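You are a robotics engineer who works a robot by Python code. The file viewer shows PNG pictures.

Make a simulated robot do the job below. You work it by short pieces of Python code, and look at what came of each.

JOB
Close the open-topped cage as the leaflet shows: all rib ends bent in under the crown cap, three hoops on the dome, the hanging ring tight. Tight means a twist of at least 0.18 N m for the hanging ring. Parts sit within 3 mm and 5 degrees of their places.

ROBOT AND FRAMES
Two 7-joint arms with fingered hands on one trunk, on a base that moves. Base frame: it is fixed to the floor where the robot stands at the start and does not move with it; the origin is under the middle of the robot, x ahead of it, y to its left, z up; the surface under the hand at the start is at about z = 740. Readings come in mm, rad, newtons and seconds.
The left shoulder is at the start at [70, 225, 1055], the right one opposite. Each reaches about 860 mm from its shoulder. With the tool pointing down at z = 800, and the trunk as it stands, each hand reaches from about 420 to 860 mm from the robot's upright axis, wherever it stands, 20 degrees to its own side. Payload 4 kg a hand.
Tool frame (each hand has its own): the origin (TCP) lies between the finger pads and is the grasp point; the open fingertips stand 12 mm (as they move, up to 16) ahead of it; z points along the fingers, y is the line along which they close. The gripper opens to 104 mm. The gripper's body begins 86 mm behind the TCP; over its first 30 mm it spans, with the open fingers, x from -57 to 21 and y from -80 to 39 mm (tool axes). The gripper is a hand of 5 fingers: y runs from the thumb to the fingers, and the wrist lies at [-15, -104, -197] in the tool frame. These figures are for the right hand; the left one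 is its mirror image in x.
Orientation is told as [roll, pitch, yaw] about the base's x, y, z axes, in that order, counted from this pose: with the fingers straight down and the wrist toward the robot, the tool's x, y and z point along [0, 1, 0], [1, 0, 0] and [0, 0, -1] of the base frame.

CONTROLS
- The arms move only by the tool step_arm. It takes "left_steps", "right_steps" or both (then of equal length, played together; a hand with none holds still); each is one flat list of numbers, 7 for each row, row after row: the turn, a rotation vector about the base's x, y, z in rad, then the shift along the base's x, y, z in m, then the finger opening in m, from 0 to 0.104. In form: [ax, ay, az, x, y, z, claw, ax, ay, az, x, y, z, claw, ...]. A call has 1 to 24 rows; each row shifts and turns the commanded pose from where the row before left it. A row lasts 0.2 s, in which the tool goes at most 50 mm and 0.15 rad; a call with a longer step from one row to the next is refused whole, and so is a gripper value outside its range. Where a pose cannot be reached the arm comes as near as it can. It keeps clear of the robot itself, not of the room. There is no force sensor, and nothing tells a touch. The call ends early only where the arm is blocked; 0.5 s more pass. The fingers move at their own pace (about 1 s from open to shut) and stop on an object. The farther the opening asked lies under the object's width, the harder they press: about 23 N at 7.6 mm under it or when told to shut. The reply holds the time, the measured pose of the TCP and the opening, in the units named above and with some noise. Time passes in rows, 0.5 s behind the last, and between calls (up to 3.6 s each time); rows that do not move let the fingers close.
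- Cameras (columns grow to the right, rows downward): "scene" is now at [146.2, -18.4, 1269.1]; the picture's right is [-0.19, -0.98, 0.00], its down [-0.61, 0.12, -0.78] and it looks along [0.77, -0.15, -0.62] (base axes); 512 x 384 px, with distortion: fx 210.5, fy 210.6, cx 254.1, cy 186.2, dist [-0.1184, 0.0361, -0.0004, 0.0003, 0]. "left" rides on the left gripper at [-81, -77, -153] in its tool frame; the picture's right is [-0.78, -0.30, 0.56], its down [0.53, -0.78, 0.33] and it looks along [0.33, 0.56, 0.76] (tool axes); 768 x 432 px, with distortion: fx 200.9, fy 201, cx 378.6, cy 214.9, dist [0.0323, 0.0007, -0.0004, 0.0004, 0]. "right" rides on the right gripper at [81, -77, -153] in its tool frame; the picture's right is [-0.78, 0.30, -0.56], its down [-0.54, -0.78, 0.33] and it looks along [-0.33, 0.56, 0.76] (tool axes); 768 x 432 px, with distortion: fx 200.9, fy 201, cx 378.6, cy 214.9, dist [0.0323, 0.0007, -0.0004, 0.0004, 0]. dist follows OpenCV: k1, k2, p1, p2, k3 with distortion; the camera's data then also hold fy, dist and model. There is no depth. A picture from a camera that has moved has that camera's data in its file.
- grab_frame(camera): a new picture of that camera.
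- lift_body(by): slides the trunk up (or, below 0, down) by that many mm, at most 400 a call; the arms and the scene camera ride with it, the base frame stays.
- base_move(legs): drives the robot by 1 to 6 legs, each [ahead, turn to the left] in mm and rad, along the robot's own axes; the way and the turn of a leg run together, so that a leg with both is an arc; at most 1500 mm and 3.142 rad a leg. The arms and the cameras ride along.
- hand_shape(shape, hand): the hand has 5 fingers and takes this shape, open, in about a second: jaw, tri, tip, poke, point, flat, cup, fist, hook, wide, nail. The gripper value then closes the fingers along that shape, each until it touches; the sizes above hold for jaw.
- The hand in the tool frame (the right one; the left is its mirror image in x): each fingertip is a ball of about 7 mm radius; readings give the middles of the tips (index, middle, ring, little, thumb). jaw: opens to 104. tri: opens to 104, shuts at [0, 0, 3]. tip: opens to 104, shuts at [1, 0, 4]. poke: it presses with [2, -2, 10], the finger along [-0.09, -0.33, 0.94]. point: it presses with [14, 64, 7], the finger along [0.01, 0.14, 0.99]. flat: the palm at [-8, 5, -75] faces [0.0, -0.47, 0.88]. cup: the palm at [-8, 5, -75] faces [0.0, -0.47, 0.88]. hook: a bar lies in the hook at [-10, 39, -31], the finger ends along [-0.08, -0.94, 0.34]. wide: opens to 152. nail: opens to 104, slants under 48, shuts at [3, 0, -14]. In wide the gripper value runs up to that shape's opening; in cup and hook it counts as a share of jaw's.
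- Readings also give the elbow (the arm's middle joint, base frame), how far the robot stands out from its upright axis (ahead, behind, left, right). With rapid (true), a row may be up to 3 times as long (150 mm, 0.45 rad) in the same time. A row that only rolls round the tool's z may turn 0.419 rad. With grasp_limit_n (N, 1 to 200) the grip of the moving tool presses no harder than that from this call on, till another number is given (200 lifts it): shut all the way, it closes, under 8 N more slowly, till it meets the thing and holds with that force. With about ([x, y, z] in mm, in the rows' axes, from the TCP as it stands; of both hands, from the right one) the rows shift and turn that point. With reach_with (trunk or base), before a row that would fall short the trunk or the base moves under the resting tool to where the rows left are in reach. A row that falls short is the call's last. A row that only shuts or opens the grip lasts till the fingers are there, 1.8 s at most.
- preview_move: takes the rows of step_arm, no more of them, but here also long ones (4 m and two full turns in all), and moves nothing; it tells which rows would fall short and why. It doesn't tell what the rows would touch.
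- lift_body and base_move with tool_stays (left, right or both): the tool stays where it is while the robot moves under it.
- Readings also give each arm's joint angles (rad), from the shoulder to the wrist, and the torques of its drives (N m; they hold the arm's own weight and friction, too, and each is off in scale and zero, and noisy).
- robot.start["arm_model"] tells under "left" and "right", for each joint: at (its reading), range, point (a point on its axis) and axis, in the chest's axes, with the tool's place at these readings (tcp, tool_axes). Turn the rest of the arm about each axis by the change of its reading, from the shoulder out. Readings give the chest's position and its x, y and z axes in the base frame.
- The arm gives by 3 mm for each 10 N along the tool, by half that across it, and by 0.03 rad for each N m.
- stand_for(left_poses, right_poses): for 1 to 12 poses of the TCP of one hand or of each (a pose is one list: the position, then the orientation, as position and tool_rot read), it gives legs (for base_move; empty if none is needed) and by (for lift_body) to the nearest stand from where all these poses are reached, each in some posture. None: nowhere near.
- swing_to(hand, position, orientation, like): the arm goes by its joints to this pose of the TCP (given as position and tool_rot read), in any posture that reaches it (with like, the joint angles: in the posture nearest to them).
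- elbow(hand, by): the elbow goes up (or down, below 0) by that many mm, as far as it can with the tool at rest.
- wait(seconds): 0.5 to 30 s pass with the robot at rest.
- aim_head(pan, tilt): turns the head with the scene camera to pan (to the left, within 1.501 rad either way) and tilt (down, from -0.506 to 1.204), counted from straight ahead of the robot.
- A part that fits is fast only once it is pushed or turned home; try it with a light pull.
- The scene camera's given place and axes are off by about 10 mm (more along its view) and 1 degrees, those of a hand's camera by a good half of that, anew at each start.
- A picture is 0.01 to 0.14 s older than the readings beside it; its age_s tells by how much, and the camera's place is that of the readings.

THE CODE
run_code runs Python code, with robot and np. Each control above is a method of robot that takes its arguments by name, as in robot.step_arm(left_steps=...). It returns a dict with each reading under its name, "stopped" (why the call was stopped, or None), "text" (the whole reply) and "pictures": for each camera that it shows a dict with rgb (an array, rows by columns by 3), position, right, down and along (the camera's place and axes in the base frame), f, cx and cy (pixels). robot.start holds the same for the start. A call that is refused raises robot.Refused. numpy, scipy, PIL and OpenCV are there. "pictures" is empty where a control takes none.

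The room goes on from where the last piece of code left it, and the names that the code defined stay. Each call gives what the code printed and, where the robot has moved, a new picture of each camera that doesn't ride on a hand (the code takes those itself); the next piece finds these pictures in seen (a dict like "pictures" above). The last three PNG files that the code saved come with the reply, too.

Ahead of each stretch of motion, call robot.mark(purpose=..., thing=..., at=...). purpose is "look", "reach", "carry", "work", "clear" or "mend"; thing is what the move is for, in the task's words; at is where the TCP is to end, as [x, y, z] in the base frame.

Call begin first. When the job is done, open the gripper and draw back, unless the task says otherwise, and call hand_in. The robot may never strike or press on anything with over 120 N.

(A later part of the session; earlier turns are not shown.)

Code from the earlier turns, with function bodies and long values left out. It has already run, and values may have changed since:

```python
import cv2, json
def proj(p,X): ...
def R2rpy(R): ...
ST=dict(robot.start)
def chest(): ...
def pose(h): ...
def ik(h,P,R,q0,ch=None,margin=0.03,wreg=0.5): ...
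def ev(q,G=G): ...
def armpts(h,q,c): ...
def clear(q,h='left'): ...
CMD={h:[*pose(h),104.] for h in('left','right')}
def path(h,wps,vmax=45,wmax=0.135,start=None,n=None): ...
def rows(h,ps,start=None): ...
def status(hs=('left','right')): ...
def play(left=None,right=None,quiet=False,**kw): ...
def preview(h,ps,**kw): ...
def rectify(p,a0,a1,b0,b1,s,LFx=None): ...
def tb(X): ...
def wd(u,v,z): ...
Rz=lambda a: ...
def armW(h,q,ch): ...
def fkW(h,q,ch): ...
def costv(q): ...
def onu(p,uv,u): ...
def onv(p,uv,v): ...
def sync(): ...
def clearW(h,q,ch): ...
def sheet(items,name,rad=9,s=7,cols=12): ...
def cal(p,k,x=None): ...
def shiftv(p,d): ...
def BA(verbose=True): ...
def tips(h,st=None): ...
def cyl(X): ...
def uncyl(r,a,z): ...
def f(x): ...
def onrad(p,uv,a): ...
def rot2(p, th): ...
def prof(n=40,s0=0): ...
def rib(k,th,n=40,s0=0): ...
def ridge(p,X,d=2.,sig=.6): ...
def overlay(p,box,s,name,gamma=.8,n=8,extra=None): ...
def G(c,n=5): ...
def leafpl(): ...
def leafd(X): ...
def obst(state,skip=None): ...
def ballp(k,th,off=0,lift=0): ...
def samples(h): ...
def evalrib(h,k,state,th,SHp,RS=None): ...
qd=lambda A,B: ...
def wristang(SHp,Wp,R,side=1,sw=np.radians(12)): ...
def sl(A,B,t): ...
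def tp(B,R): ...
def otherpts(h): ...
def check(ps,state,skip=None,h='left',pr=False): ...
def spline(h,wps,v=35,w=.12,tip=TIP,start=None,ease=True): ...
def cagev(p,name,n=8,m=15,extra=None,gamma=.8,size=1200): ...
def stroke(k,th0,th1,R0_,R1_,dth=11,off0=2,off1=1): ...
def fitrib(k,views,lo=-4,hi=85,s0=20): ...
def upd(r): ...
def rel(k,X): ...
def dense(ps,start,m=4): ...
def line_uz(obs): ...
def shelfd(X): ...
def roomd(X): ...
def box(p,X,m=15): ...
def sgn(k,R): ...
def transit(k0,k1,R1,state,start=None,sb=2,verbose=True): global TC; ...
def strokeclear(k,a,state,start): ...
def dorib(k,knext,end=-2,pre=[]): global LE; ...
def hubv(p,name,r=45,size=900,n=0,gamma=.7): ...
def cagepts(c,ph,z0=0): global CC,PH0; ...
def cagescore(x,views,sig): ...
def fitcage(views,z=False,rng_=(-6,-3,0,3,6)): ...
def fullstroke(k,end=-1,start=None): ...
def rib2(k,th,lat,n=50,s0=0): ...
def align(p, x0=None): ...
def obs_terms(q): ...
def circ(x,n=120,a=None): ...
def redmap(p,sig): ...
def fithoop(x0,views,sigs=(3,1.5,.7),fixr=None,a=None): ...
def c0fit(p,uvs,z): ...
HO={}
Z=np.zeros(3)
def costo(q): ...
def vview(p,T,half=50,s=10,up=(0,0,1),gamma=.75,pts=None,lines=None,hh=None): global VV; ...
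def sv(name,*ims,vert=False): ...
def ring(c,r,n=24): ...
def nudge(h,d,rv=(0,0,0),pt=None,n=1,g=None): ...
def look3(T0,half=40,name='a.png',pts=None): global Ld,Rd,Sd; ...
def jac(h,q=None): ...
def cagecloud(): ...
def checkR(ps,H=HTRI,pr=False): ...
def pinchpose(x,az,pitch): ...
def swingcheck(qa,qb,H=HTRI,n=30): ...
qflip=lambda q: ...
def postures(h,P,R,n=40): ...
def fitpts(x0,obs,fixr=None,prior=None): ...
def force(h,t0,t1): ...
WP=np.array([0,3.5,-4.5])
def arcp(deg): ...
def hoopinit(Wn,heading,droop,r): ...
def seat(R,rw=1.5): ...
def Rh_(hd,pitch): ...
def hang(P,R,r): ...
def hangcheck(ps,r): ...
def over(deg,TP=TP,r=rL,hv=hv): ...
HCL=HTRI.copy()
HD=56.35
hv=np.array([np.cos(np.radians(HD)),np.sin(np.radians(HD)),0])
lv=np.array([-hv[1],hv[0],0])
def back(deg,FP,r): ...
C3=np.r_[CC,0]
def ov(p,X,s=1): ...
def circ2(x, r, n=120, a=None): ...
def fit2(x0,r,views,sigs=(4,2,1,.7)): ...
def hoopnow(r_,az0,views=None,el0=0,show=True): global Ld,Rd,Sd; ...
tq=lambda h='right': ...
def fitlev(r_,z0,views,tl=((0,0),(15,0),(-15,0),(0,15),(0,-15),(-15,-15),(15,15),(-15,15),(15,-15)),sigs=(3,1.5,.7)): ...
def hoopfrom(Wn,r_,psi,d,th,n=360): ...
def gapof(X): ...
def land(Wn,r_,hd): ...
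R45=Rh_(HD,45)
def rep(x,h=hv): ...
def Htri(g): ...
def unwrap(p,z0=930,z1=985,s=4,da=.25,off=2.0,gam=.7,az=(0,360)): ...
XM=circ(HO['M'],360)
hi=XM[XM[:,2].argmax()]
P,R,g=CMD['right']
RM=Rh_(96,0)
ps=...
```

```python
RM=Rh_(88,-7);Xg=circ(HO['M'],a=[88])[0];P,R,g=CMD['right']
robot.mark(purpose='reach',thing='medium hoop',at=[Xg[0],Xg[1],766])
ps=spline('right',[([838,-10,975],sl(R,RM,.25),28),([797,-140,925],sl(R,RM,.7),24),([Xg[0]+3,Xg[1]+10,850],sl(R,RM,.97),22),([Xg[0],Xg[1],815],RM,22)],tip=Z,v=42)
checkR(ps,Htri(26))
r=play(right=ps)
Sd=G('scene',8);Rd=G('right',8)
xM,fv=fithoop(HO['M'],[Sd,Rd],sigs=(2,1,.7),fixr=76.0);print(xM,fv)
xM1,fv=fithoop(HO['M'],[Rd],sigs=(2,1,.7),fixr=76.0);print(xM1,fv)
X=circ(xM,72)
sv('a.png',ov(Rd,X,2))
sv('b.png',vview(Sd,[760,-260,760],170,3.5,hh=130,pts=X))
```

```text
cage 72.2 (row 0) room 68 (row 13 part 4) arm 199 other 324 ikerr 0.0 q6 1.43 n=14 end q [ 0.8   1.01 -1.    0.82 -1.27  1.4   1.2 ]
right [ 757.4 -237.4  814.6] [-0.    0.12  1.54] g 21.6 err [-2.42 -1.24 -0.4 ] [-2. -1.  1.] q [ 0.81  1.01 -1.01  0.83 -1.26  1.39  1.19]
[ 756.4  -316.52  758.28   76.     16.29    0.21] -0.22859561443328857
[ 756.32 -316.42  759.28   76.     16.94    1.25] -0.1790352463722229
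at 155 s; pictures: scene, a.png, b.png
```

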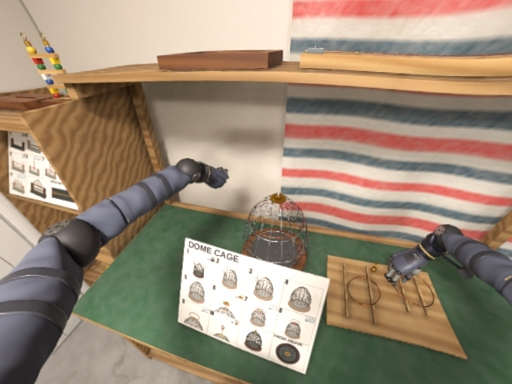

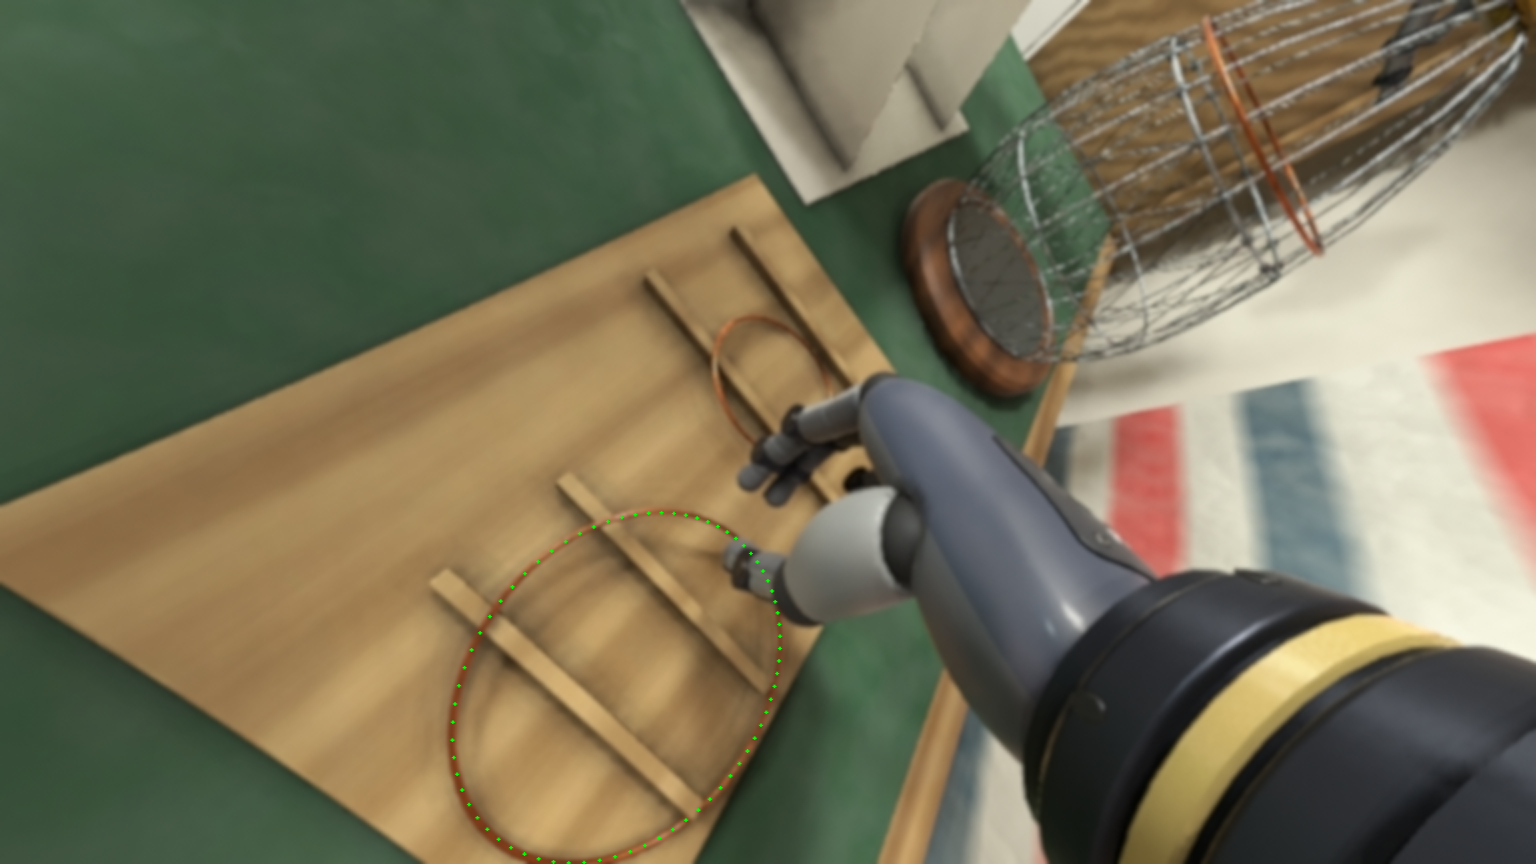

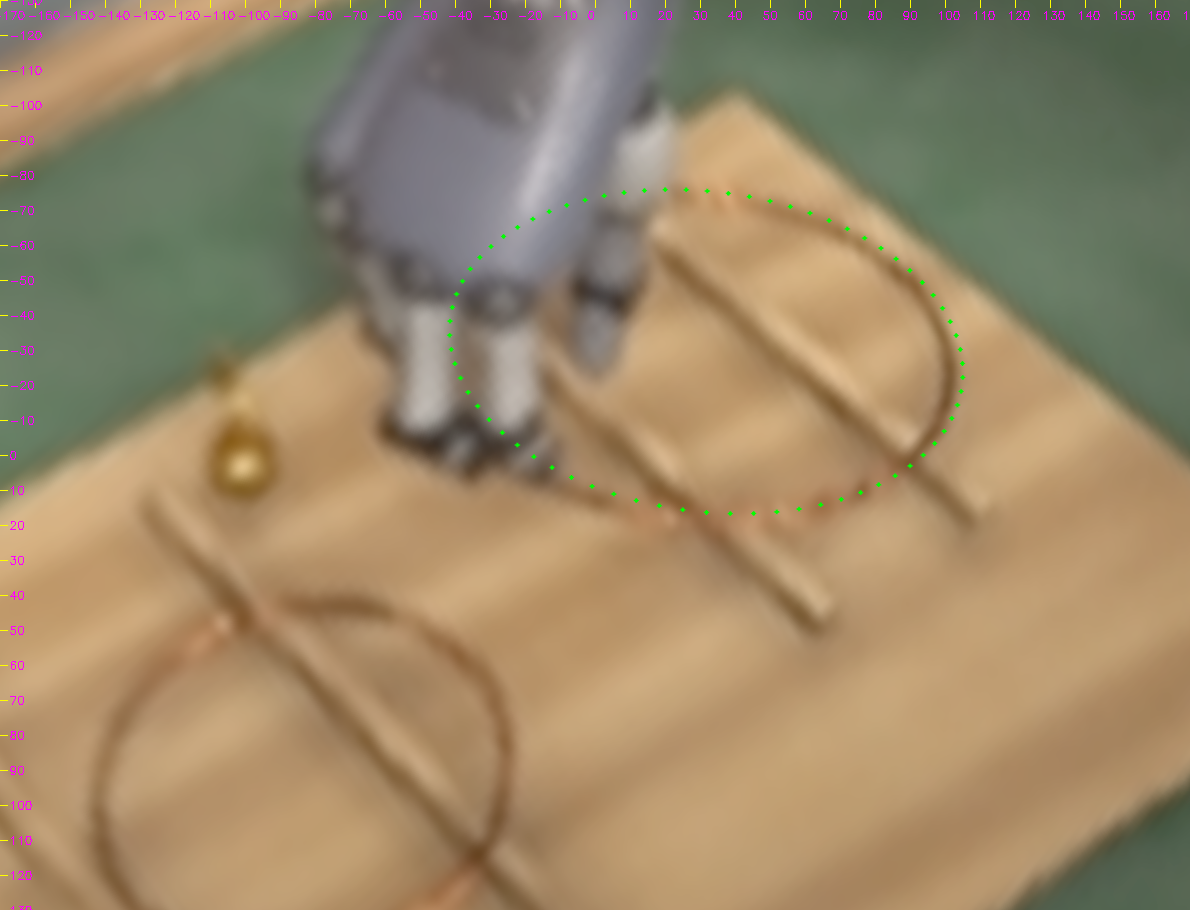

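```python
Rd=G('right',12)
sv('a.png',cv2.resize(Rd['rgb'][220:432,200:430],None,fx=5,fy=5,interpolation=cv2.INTER_CUBIC))
def topv(p,c,half,z,s=4,pts=None):
    U,V_=np.meshgrid(np.arange(-half,half,1/s),np.arange(-half,half,1/s));X=np.c_[c[0]-V_.ravel(),c[1]-U.ravel(),np.full(U.size,z)]
    uv=proj(p,X).reshape(*U.shape,2).astype(np.float32);im=cv2.remap(p['rgb'],uv[...,0],uv[...,1],cv2.INTER_CUBIC)
    for v in range(int(c[1]-half)//20*20+20,int(c[1]+half),20): x=int((c[1]-v+half)*s);cv2.line(im,(x,0),(x,8),(255,255,0),1);cv2.putText(im,str(v),(x-14,20),0,.38,(255,0,255),1)
    for v in range(int(c[0]-half)//20*20+20,int(c[0]+half),20): y=int((c[0]-v+half)*s);cv2.line(im,(0,y),(8,y),(255,255,0),1);cv2.putText(im,str(v),(10,y+4),0,.38,(255,0,255),1)
    if pts is not None:
        for Q in np.atleast_2d(pts): cv2.circle(im,(int((c[1]-Q[1]+half)*s*16),int((c[0]-Q[0]+half)*s*16)),24,(0,255,0),-1,cv2.LINE_AA,4)
    return im
sv('b.png',topv(Rd,[757,-305],115,759),topv(Sd,[757,-305],115,759))
print(Rd['position'])
```

```text
[ 667.28 -289.91  978.89]
at 155 s; pictures: a.png, b.png
```

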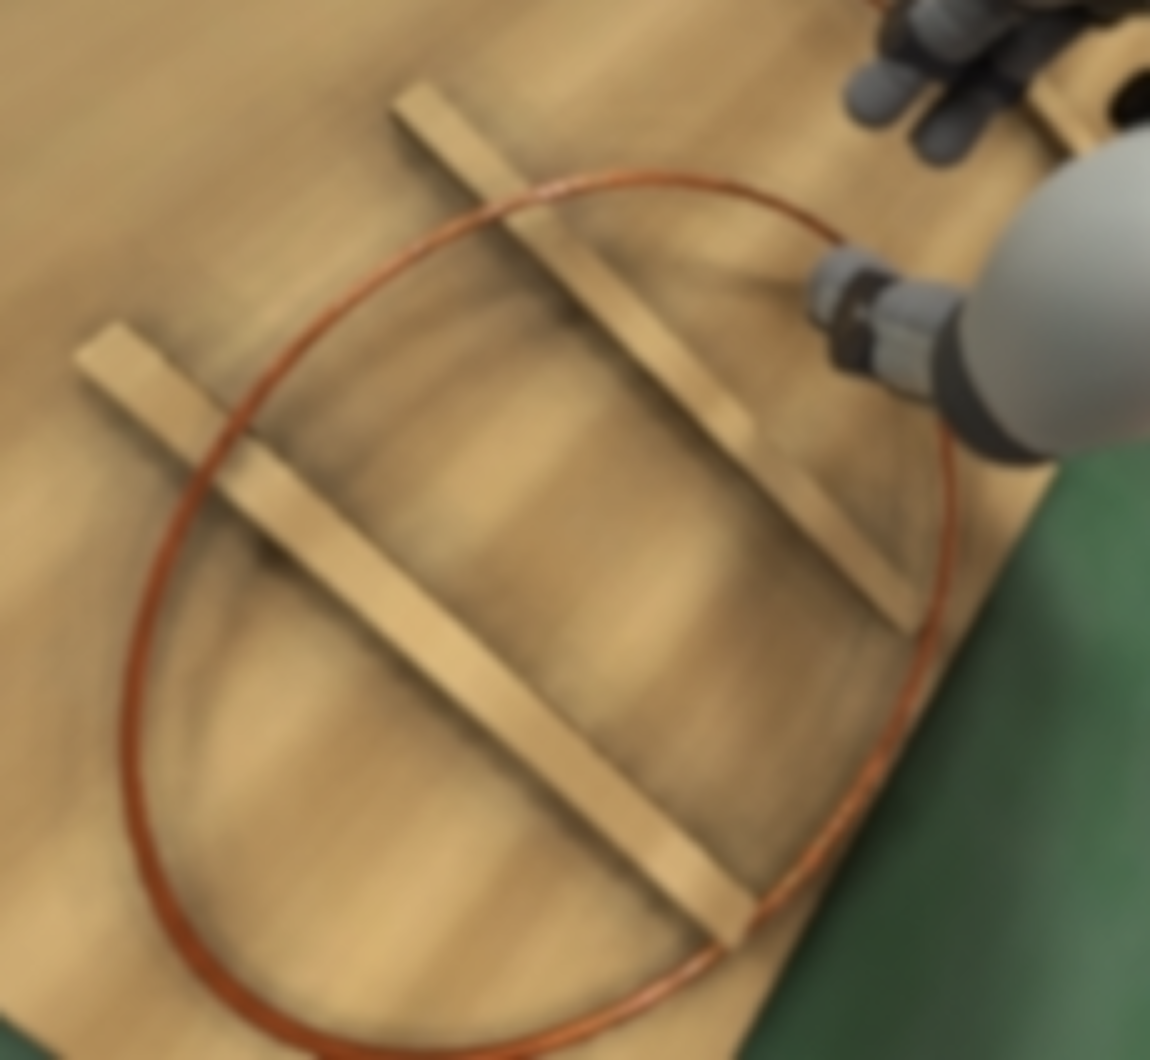

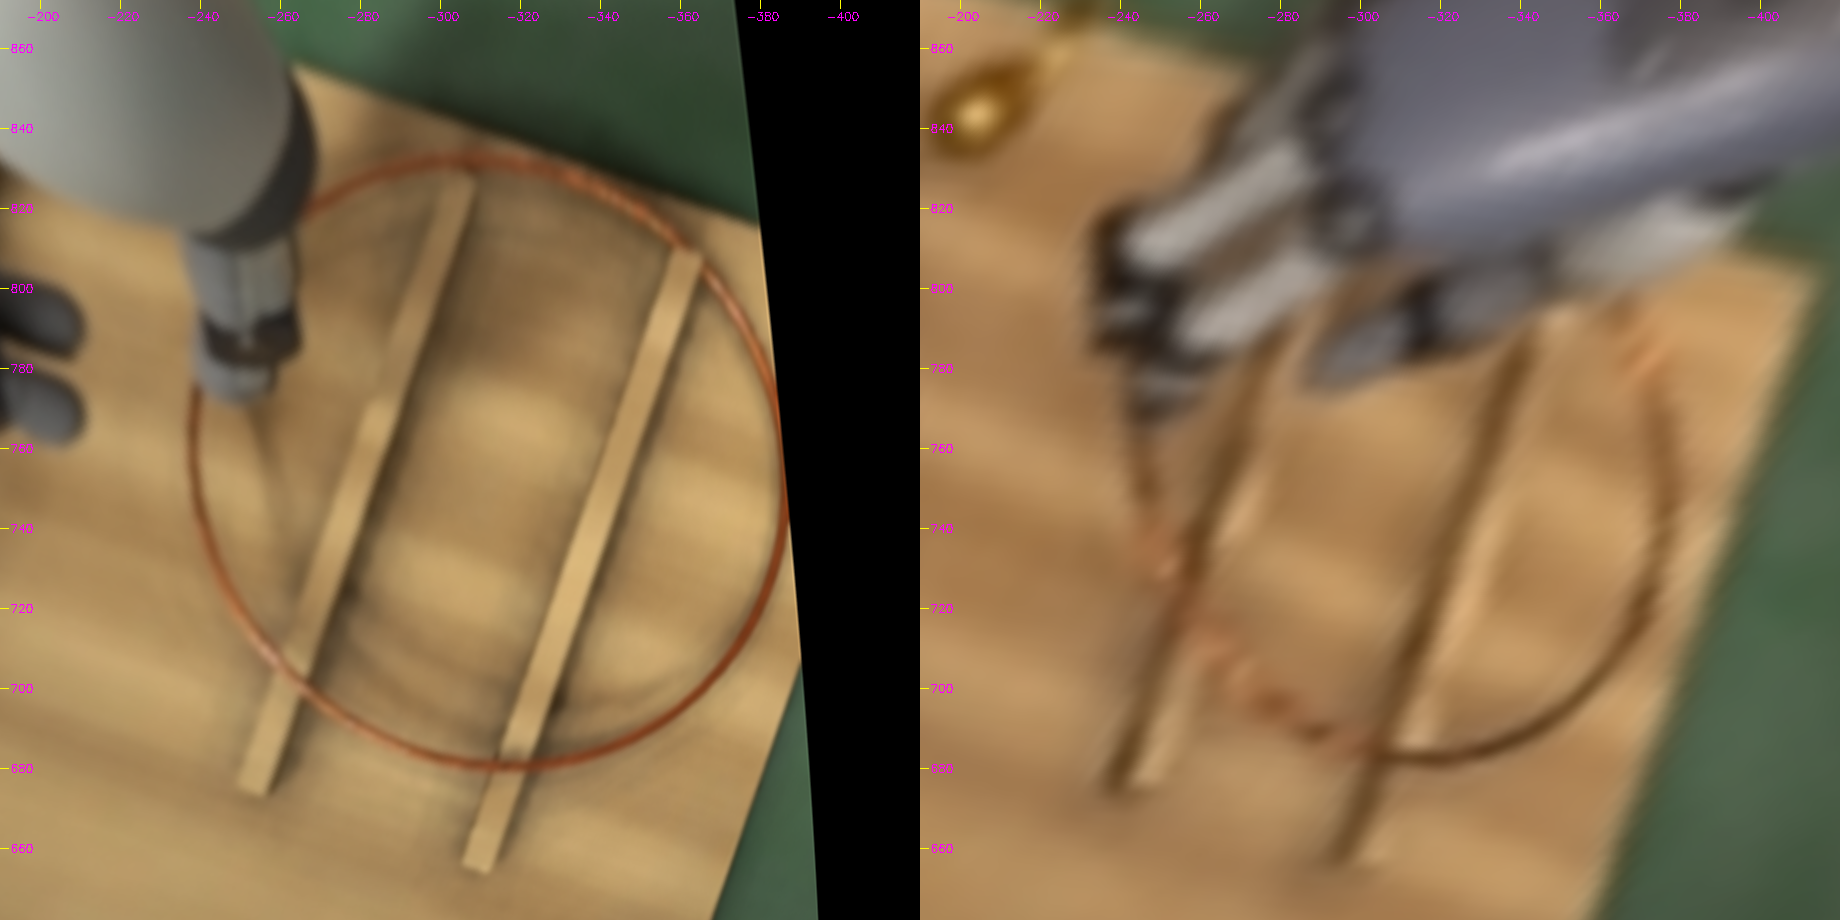

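```python
WPn=np.array([0,1.4,-7.2]);rM=76.0
Wg=np.array([759.0,-239.5,771.3]);Pg=Wg-RM@WPn;print(Pg)
ps=spline('right',[(Pg+[1,0.5,14],RM,22),(Pg+[1,0.5,0],RM,22)],tip=Z,v=22)
r=play(right=ps)
Rd=G('right',5);P,R=pose('right');sv('a.png',vview(Rd,P,45,8,up=(1,0,0),pts=np.vstack([circ(xM,120),tips('right')])))
```

```text
[ 758.92 -241.77  764.32]
right [ 757.4 -241.5  765. ] [-0.    0.12  1.54] g 21.6 err [-2.52 -0.23  0.68] [-2. -1.  0.] q [ 0.8   0.88 -1.02  0.57 -1.27  1.37  1.03]
at 157 s; pictures: scene, a.png
```

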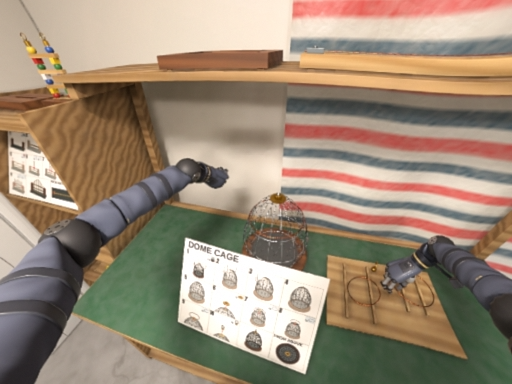

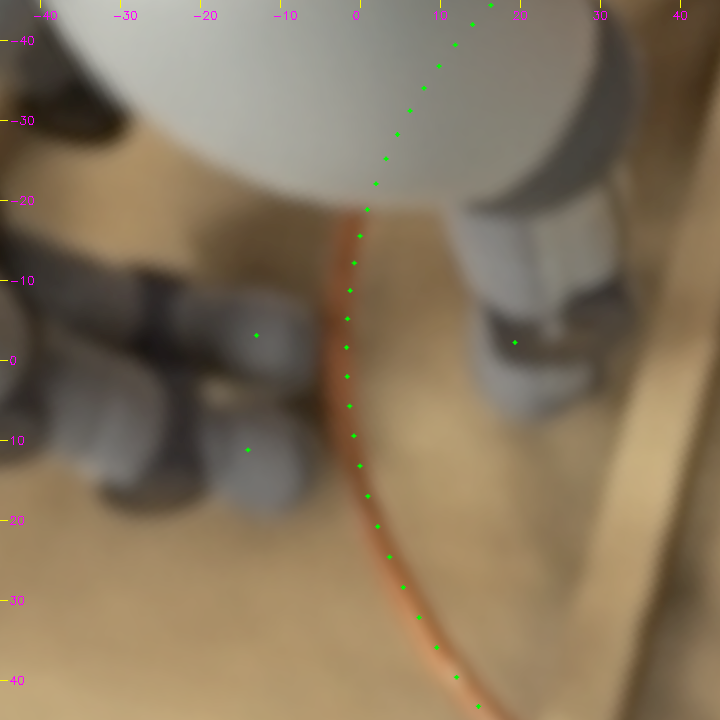

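```python
P,R,g=CMD['right']
r=play(right=[(P,R,0)],grasp_limit_n=8)
P,R=pose('right');print((np.array(tips('right'))-P)@R)
Rd=G('right',5);sv('a.png',vview(Rd,P,45,8,up=(1,0,0),pts=np.vstack([circ(xM,120),tips('right')])))
xM2,fv=fithoop(xM,[Rd],sigs=(2,1,.7),fixr=76.0);print(xM2,fv);Xf=circ(xM2,720);i=np.linalg.norm(Xf-(P+R@WPn),axis=1).argmin();print(R.T@(Xf[i]-P))
```

```text
right [ 757.6 -241.3  765.3] [-0.    0.12  1.54] g 0.0 err [-2.32 -0.03  0.98] [-2. -3.  0.] q [ 0.8   0.88 -1.02  0.57 -1.27  1.37  1.03]
[[  9.1   3.1   4.3]
 [ -9.1   3.4   4.4]
 [-24.7  -7.2 -56. ]
 [-37.   -7.7 -61.9]
 [ -0.7  -6.1   3.1]]
[ 758.15 -315.93  759.36   76.     14.94    1.96] -0.14662078022956848
[ 0.01 -0.16 -5.41]
at 158 s; pictures: scene, a.png
```

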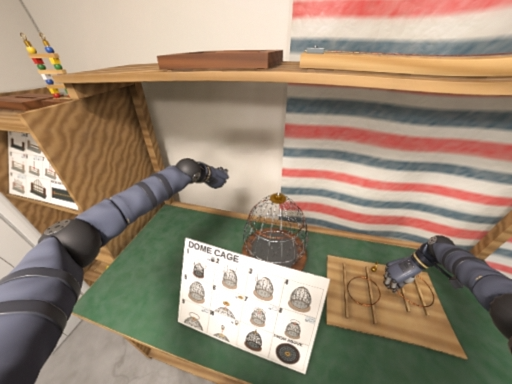

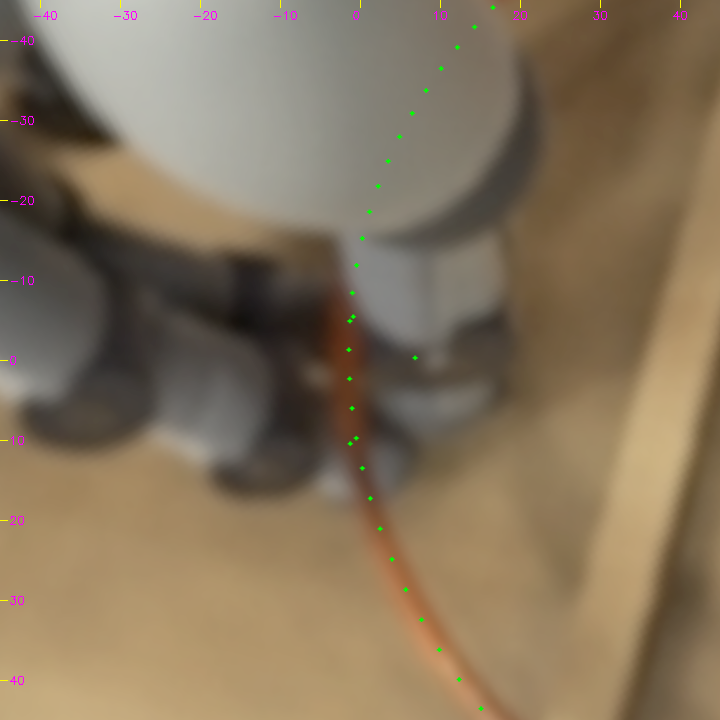

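```python
WPm=np.array([0,-0.9,-5.0]);WP_old=WP.copy();WP=WPm
P,R,g=CMD['right'];W0=P+R@WPm;LP=np.array([757.5,-391,748.5]);ydm=W0-LP;ydm[2]=0;ydm/=np.linalg.norm(ydm)
def arcm(d):a=np.radians(d);return LP+152.3*(ydm*np.cos(a)+np.array([0,0,np.sin(a)]))
print(W0,arcm(8.6))
RM0=Rh_(88,-7)
m1=spline('right',[(arcm(d),RM0,0) for d in(20,33,46,58)]+[([759,-316,897],RM0,0),([760,-314,918],RM0,0)],tip=WPm,v=20,ease=False)
FPm=C3+hv*75.0+[0,0,1003.5]
m2=spline('right',[([765,-285,985],Rh_(86,-2),0),([785,-170,1085],Rh_(78,14),0),([830,10,1180],Rh_(66,33),0),(C3-hv*50+lv*58+[0,0,1222],Rh_(58,43),0),(C3+lv*58+hv*5+[0,0,1224],R45,0),(C3+hv*58+lv*26+[0,0,1200],R45,0),(back(88,FPm,rM)+[0,0,6],R45,0)],tip=WPm,v=36,start=m1[-1],ease=False)
m3=spline('right',[(back(76,FPm,rM),R45,0),(back(62,FPm,rM),Rh_(HD,48),0),(back(48,FPm,rM),Rh_(HD,57),0),(back(34,FPm,rM),Rh_(HD,69),0),(back(21,FPm,rM),Rh_(HD,81),0),(back(12,FPm,rM),Rh_(HD,86),0)],tip=WPm,v=28,start=m2[-1])
checkR(m1,HCL);checkR(m1+m2,HCL);checkR(m1+m2+m3,HCL)
print(hangcheck(m2,rM));print(len(m1),len(m2),len(m3))
print([round(np.linalg.norm(hang(P,R,rM)-np.array([846,-209,778]),axis=1).min()) for P,R,g in m2[:8]])
print(preview('right',m1+m2))
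```

```text
[ 759.91 -241.55  769.4 ] [ 759.93 -240.43  771.27]
cage 272.8 (row 0) room 40 (row 0 part 3) arm 220 other 601 ikerr 0.0 q6 1.67 n=9 end q [ 1.07  1.03 -1.03  0.57 -1.33  1.67  1.06]
cage 75.4 (row 30) room 40 (row 0 part 3) arm 100 other 103 ikerr 0.0 q6 1.76 n=31 end q [ 1.2   0.49 -0.96  1.21 -1.17  0.59  2.29]
cage 11.7 (row 40) room 40 (row 0 part 3) arm 90 other 103 ikerr 0.0 q6 1.76 n=41 end q [ 0.5   0.3  -0.16  1.02 -0.56  1.17  1.19]
[[357. 349. 338. 324. 305. 282. 260. 237. 213. 189. 166. 144. 121.  99.  79.  63.  46.  28.  22.  26.  21.   5.]
 [389. 368. 344. 314. 282. 251. 221. 191. 163. 139. 121. 112. 114. 119. 125. 131. 135. 139. 148. 158. 168. 174.]]
9 22 10
[109, 111, 115, 123, 138, 158, 180, 206]
every row is in reach
right fingertips at the last pose, as now bent (base frame): [[857.0, 107.0, 1204.0], [874.0, 99.0, 1205.0], [866.0, 51.0, 1245.0], [874.0, 41.0, 1250.0], [862.0, 96.0, 1200.0]]
at 158 s; pictures: scene
```

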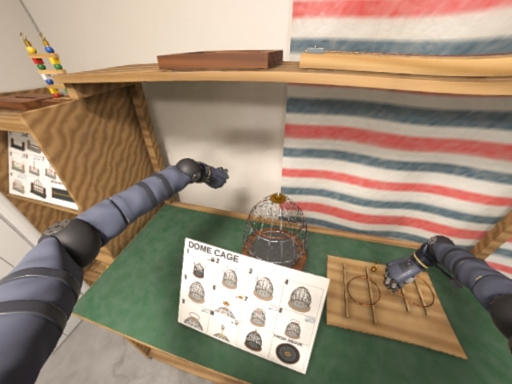

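```python
robot.mark(purpose='carry',thing='medium hoop',at=(C3-hv*76+[0,0,1018]).tolist())
r=play(right=m1+m2[:3])
x=hoopnow(rM,86,views='SR')
sv('a.png',ov(Sd,circ2(x,rM,50),3)[450:1100,800:1536])
```

```text
right [ 767.2 -263.7 1006.3] [-0.   -0.02  1.47] g 0.0 err [-1.13  1.07  1.79] [-4.  2. -3.] q [ 1.1   1.16 -0.95  0.87 -1.18  1.75  1.38]
hoop [ 763.7  -247.03  936.74  112.2    10.99] -0.3014371991157532 wire in tool [ 1.29  2.   -4.94] lowest [ 758.23 -233.62  862.13] cage gap 297.36383268615793
at 161 s; pictures: scene, b.png, c.png, a.png
```

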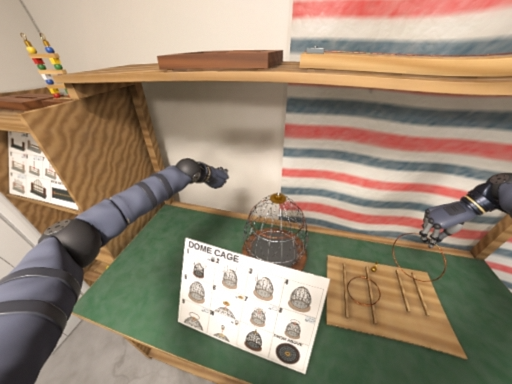

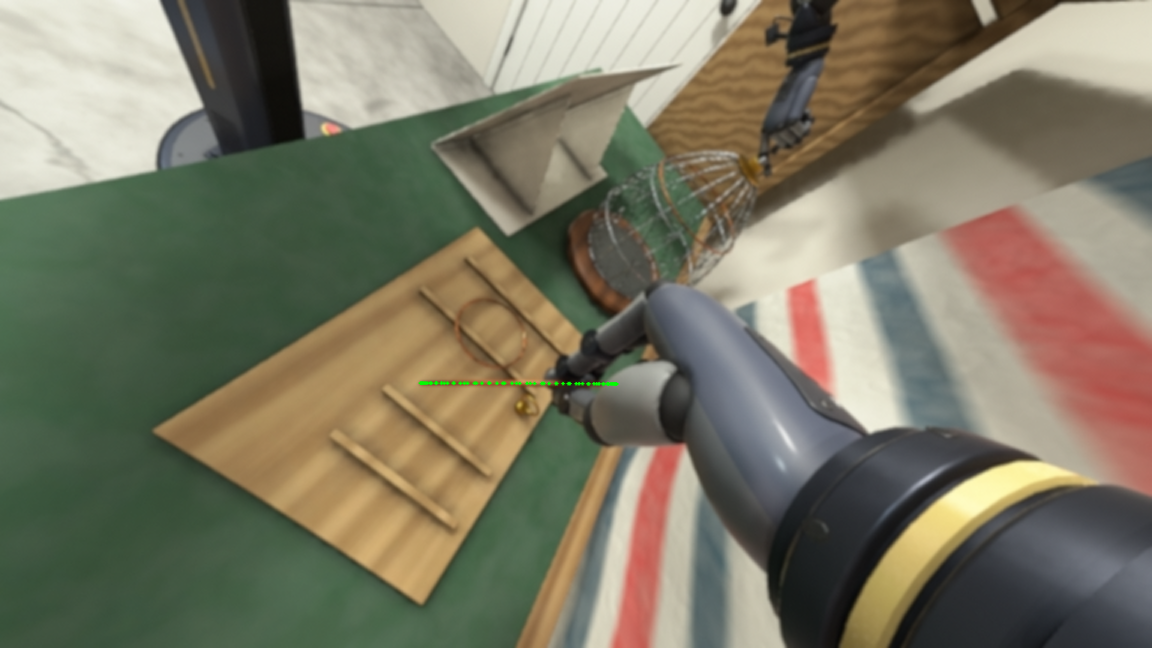

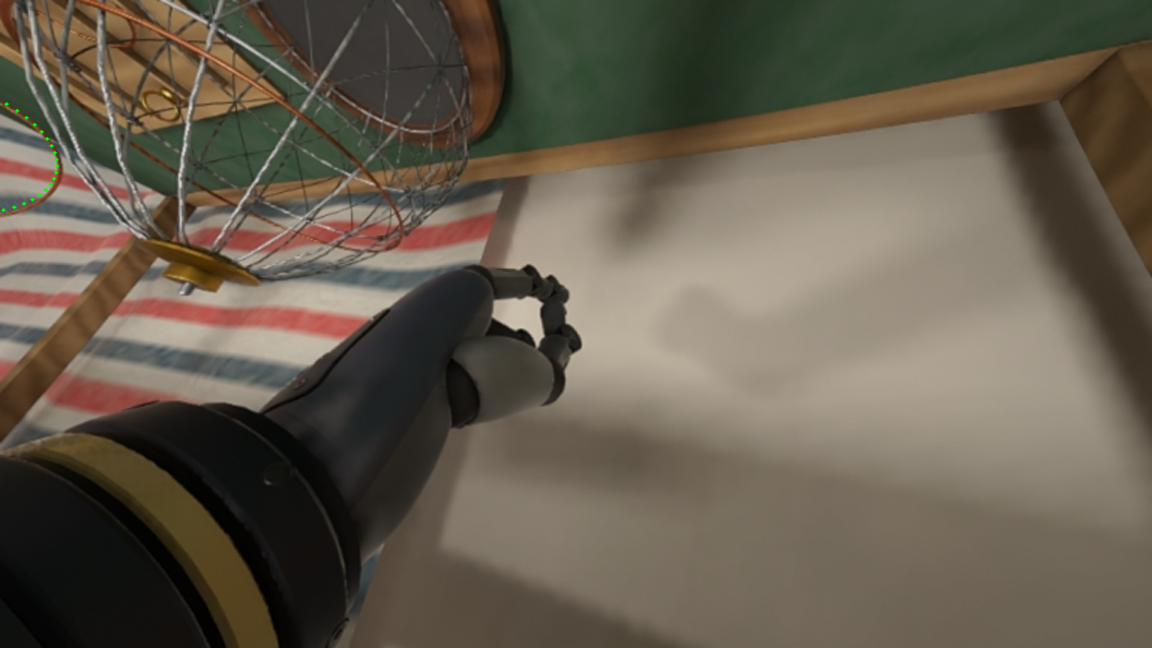

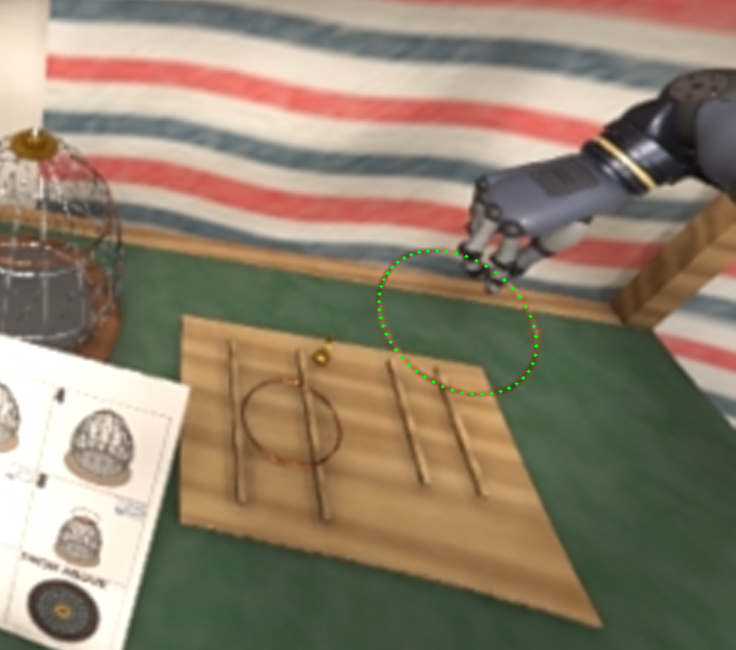

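```python
x=hoopnow(rM,100,views='SRL',show=False)
P,R=pose('right');print((np.array(tips('right'))-P)@R, ST['time'])
Rd=G('right',10);Sd=G('scene',10)
sv('a.png',vview(Rd,P,50,9,up=(1,0,0),pts=tips('right'),gamma=.6),vview(Sd,P+[0,0,-50],110,9*50/110))
sv('b.png',cv2.resize(Rd['rgb'][170:340,250:480],None,fx=5,fy=5,interpolation=cv2.INTER_CUBIC))
```

```text
hoop [ 765.6  -247.08  937.95  111.73   11.12] -0.3674239218235016 wire in tool [ 1.21  1.08 -6.02] lowest [ 760.17 -233.46  863.37] cage gap 297.44307742140546
[[  9.    1.1   4.2]
 [ -9.1   2.8   2.3]
 [-25.3  -3.9 -65.8]
 [-37.8  -6.3 -70.1]
 [ -0.1  -4.    1.7]] 160.8
at 161 s; pictures: a.png, b.png
```

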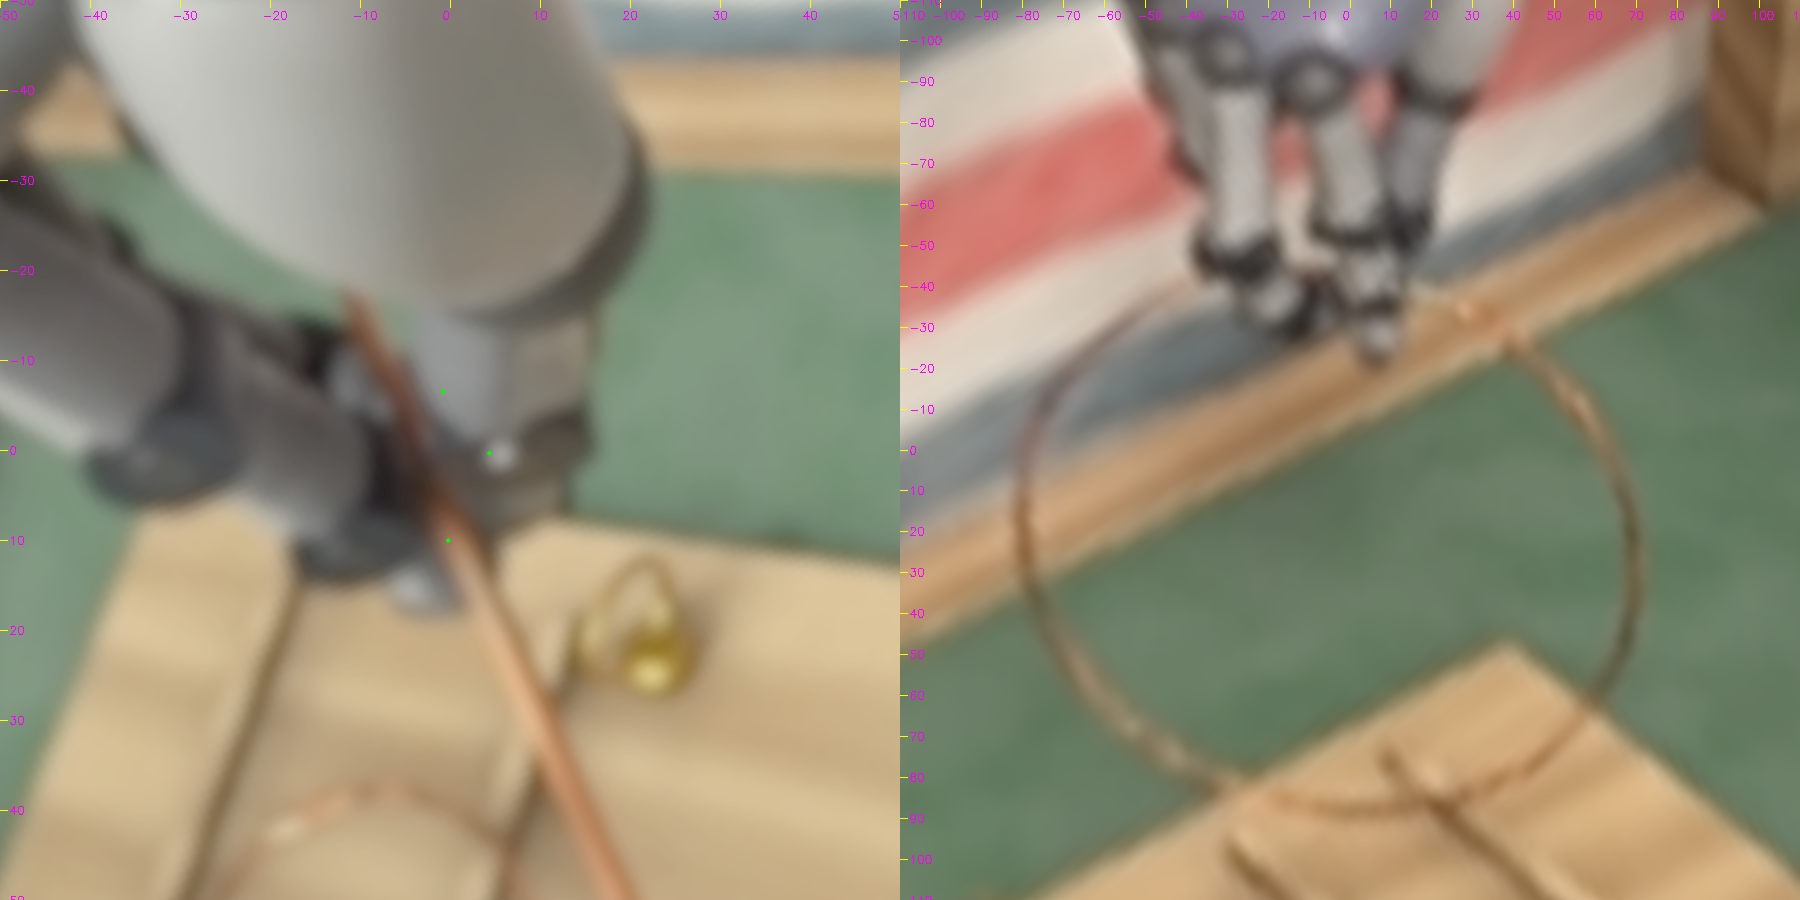

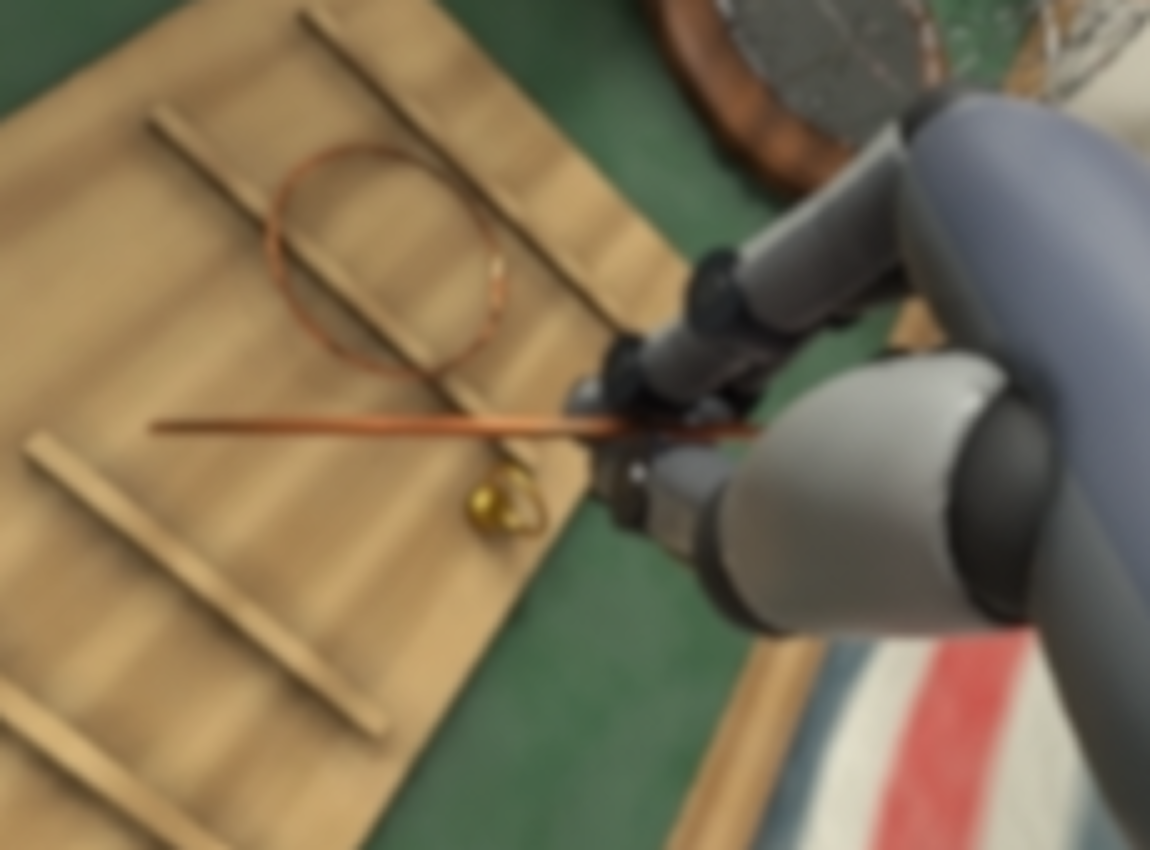

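```python
upd(robot.wait(seconds=0.5))
x=hoopnow(rM,100,views='SRL',show=False)
P,R=pose('right');print((np.array(tips('right'))-P)@R, ST['time'])
sv('a.png',vview(Rd,P,50,9,up=(1,0,0),pts=tips('right'),gamma=.6),vview(Sd,P+[0,0,-50],110,9*50/110))
```

```text
hoop [ 768.35 -259.06  936.76  110.23    2.11] -0.3050920069217682 wire in tool [ 1.21  1.31 -6.81] lowest [ 767.38 -256.44  860.81] cage gap 311.8507223746259
[[  9.    1.1   4.2]
 [ -9.1   2.8   2.3]
 [-25.3  -3.9 -65.8]
 [-37.8  -6.3 -70.1]
 [ -0.1  -4.    1.7]] 161.3
at 161 s; pictures: scene, a.png
```

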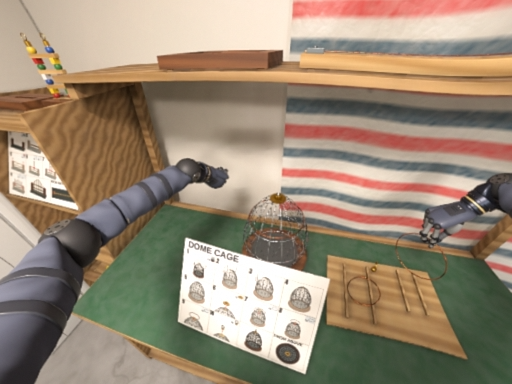

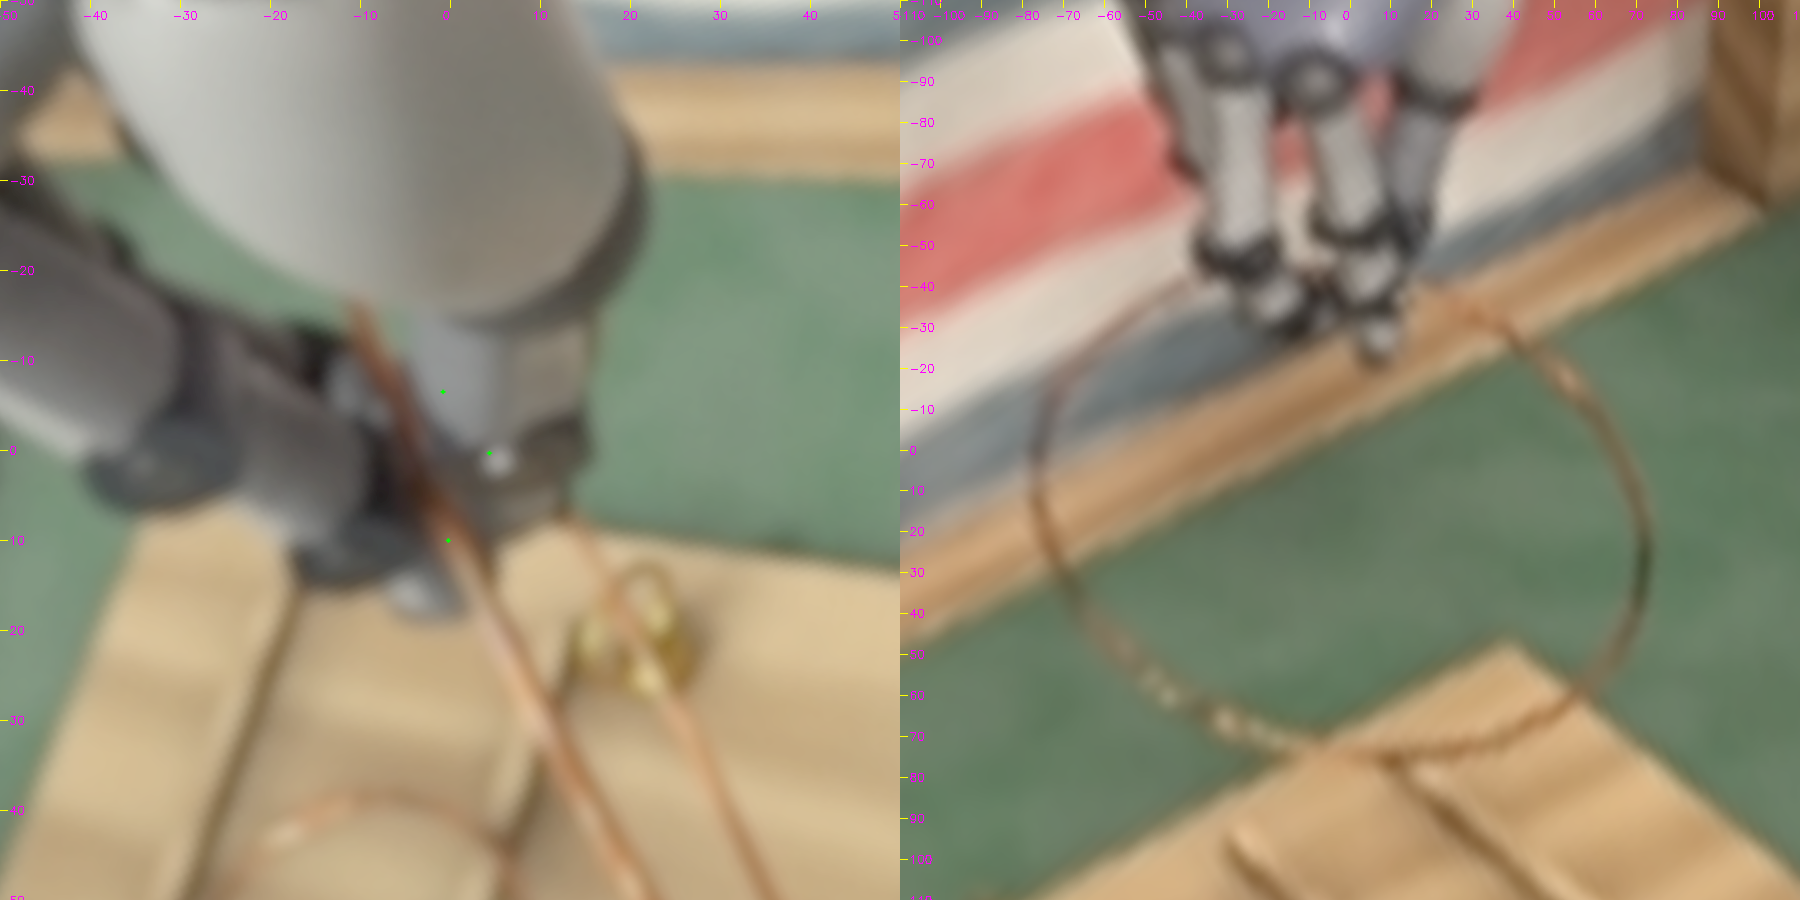

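```python
r=play(right=m2[3:16])
x=hoopnow(rM,75,views='SRL')
P,R=pose('right');print((np.array(tips('right'))-P)@R, ST['time'],np.degrees(R2rpy(R)))
```

```text
right [ 877.4  127.9 1213.1] [ 0.   -0.71  1.04] g 0.0 err [-0.85 -2.18 -0.41] [ 3.  1. -2.] q [ 1.18  0.98 -0.9   1.73 -1.09  0.71  2.52]
hoop [ 880.08  124.54 1141.82   79.91    0.19] -0.33315980434417725 wire in tool [ 0.27  0.41 -5.69] lowest [ 880.12  124.79 1065.82] cage gap 56.12373974907578
[[  9.    1.1   4.2]
 [ -9.1   2.8   2.3]
 [-25.3  -3.9 -65.8]
 [-37.8  -6.3 -70.1]
 [ -0.1  -4.    1.7]] 164.4 [  0.   -40.68  59.87]
at 164 s; pictures: scene, a.png, b.png, c.png
```

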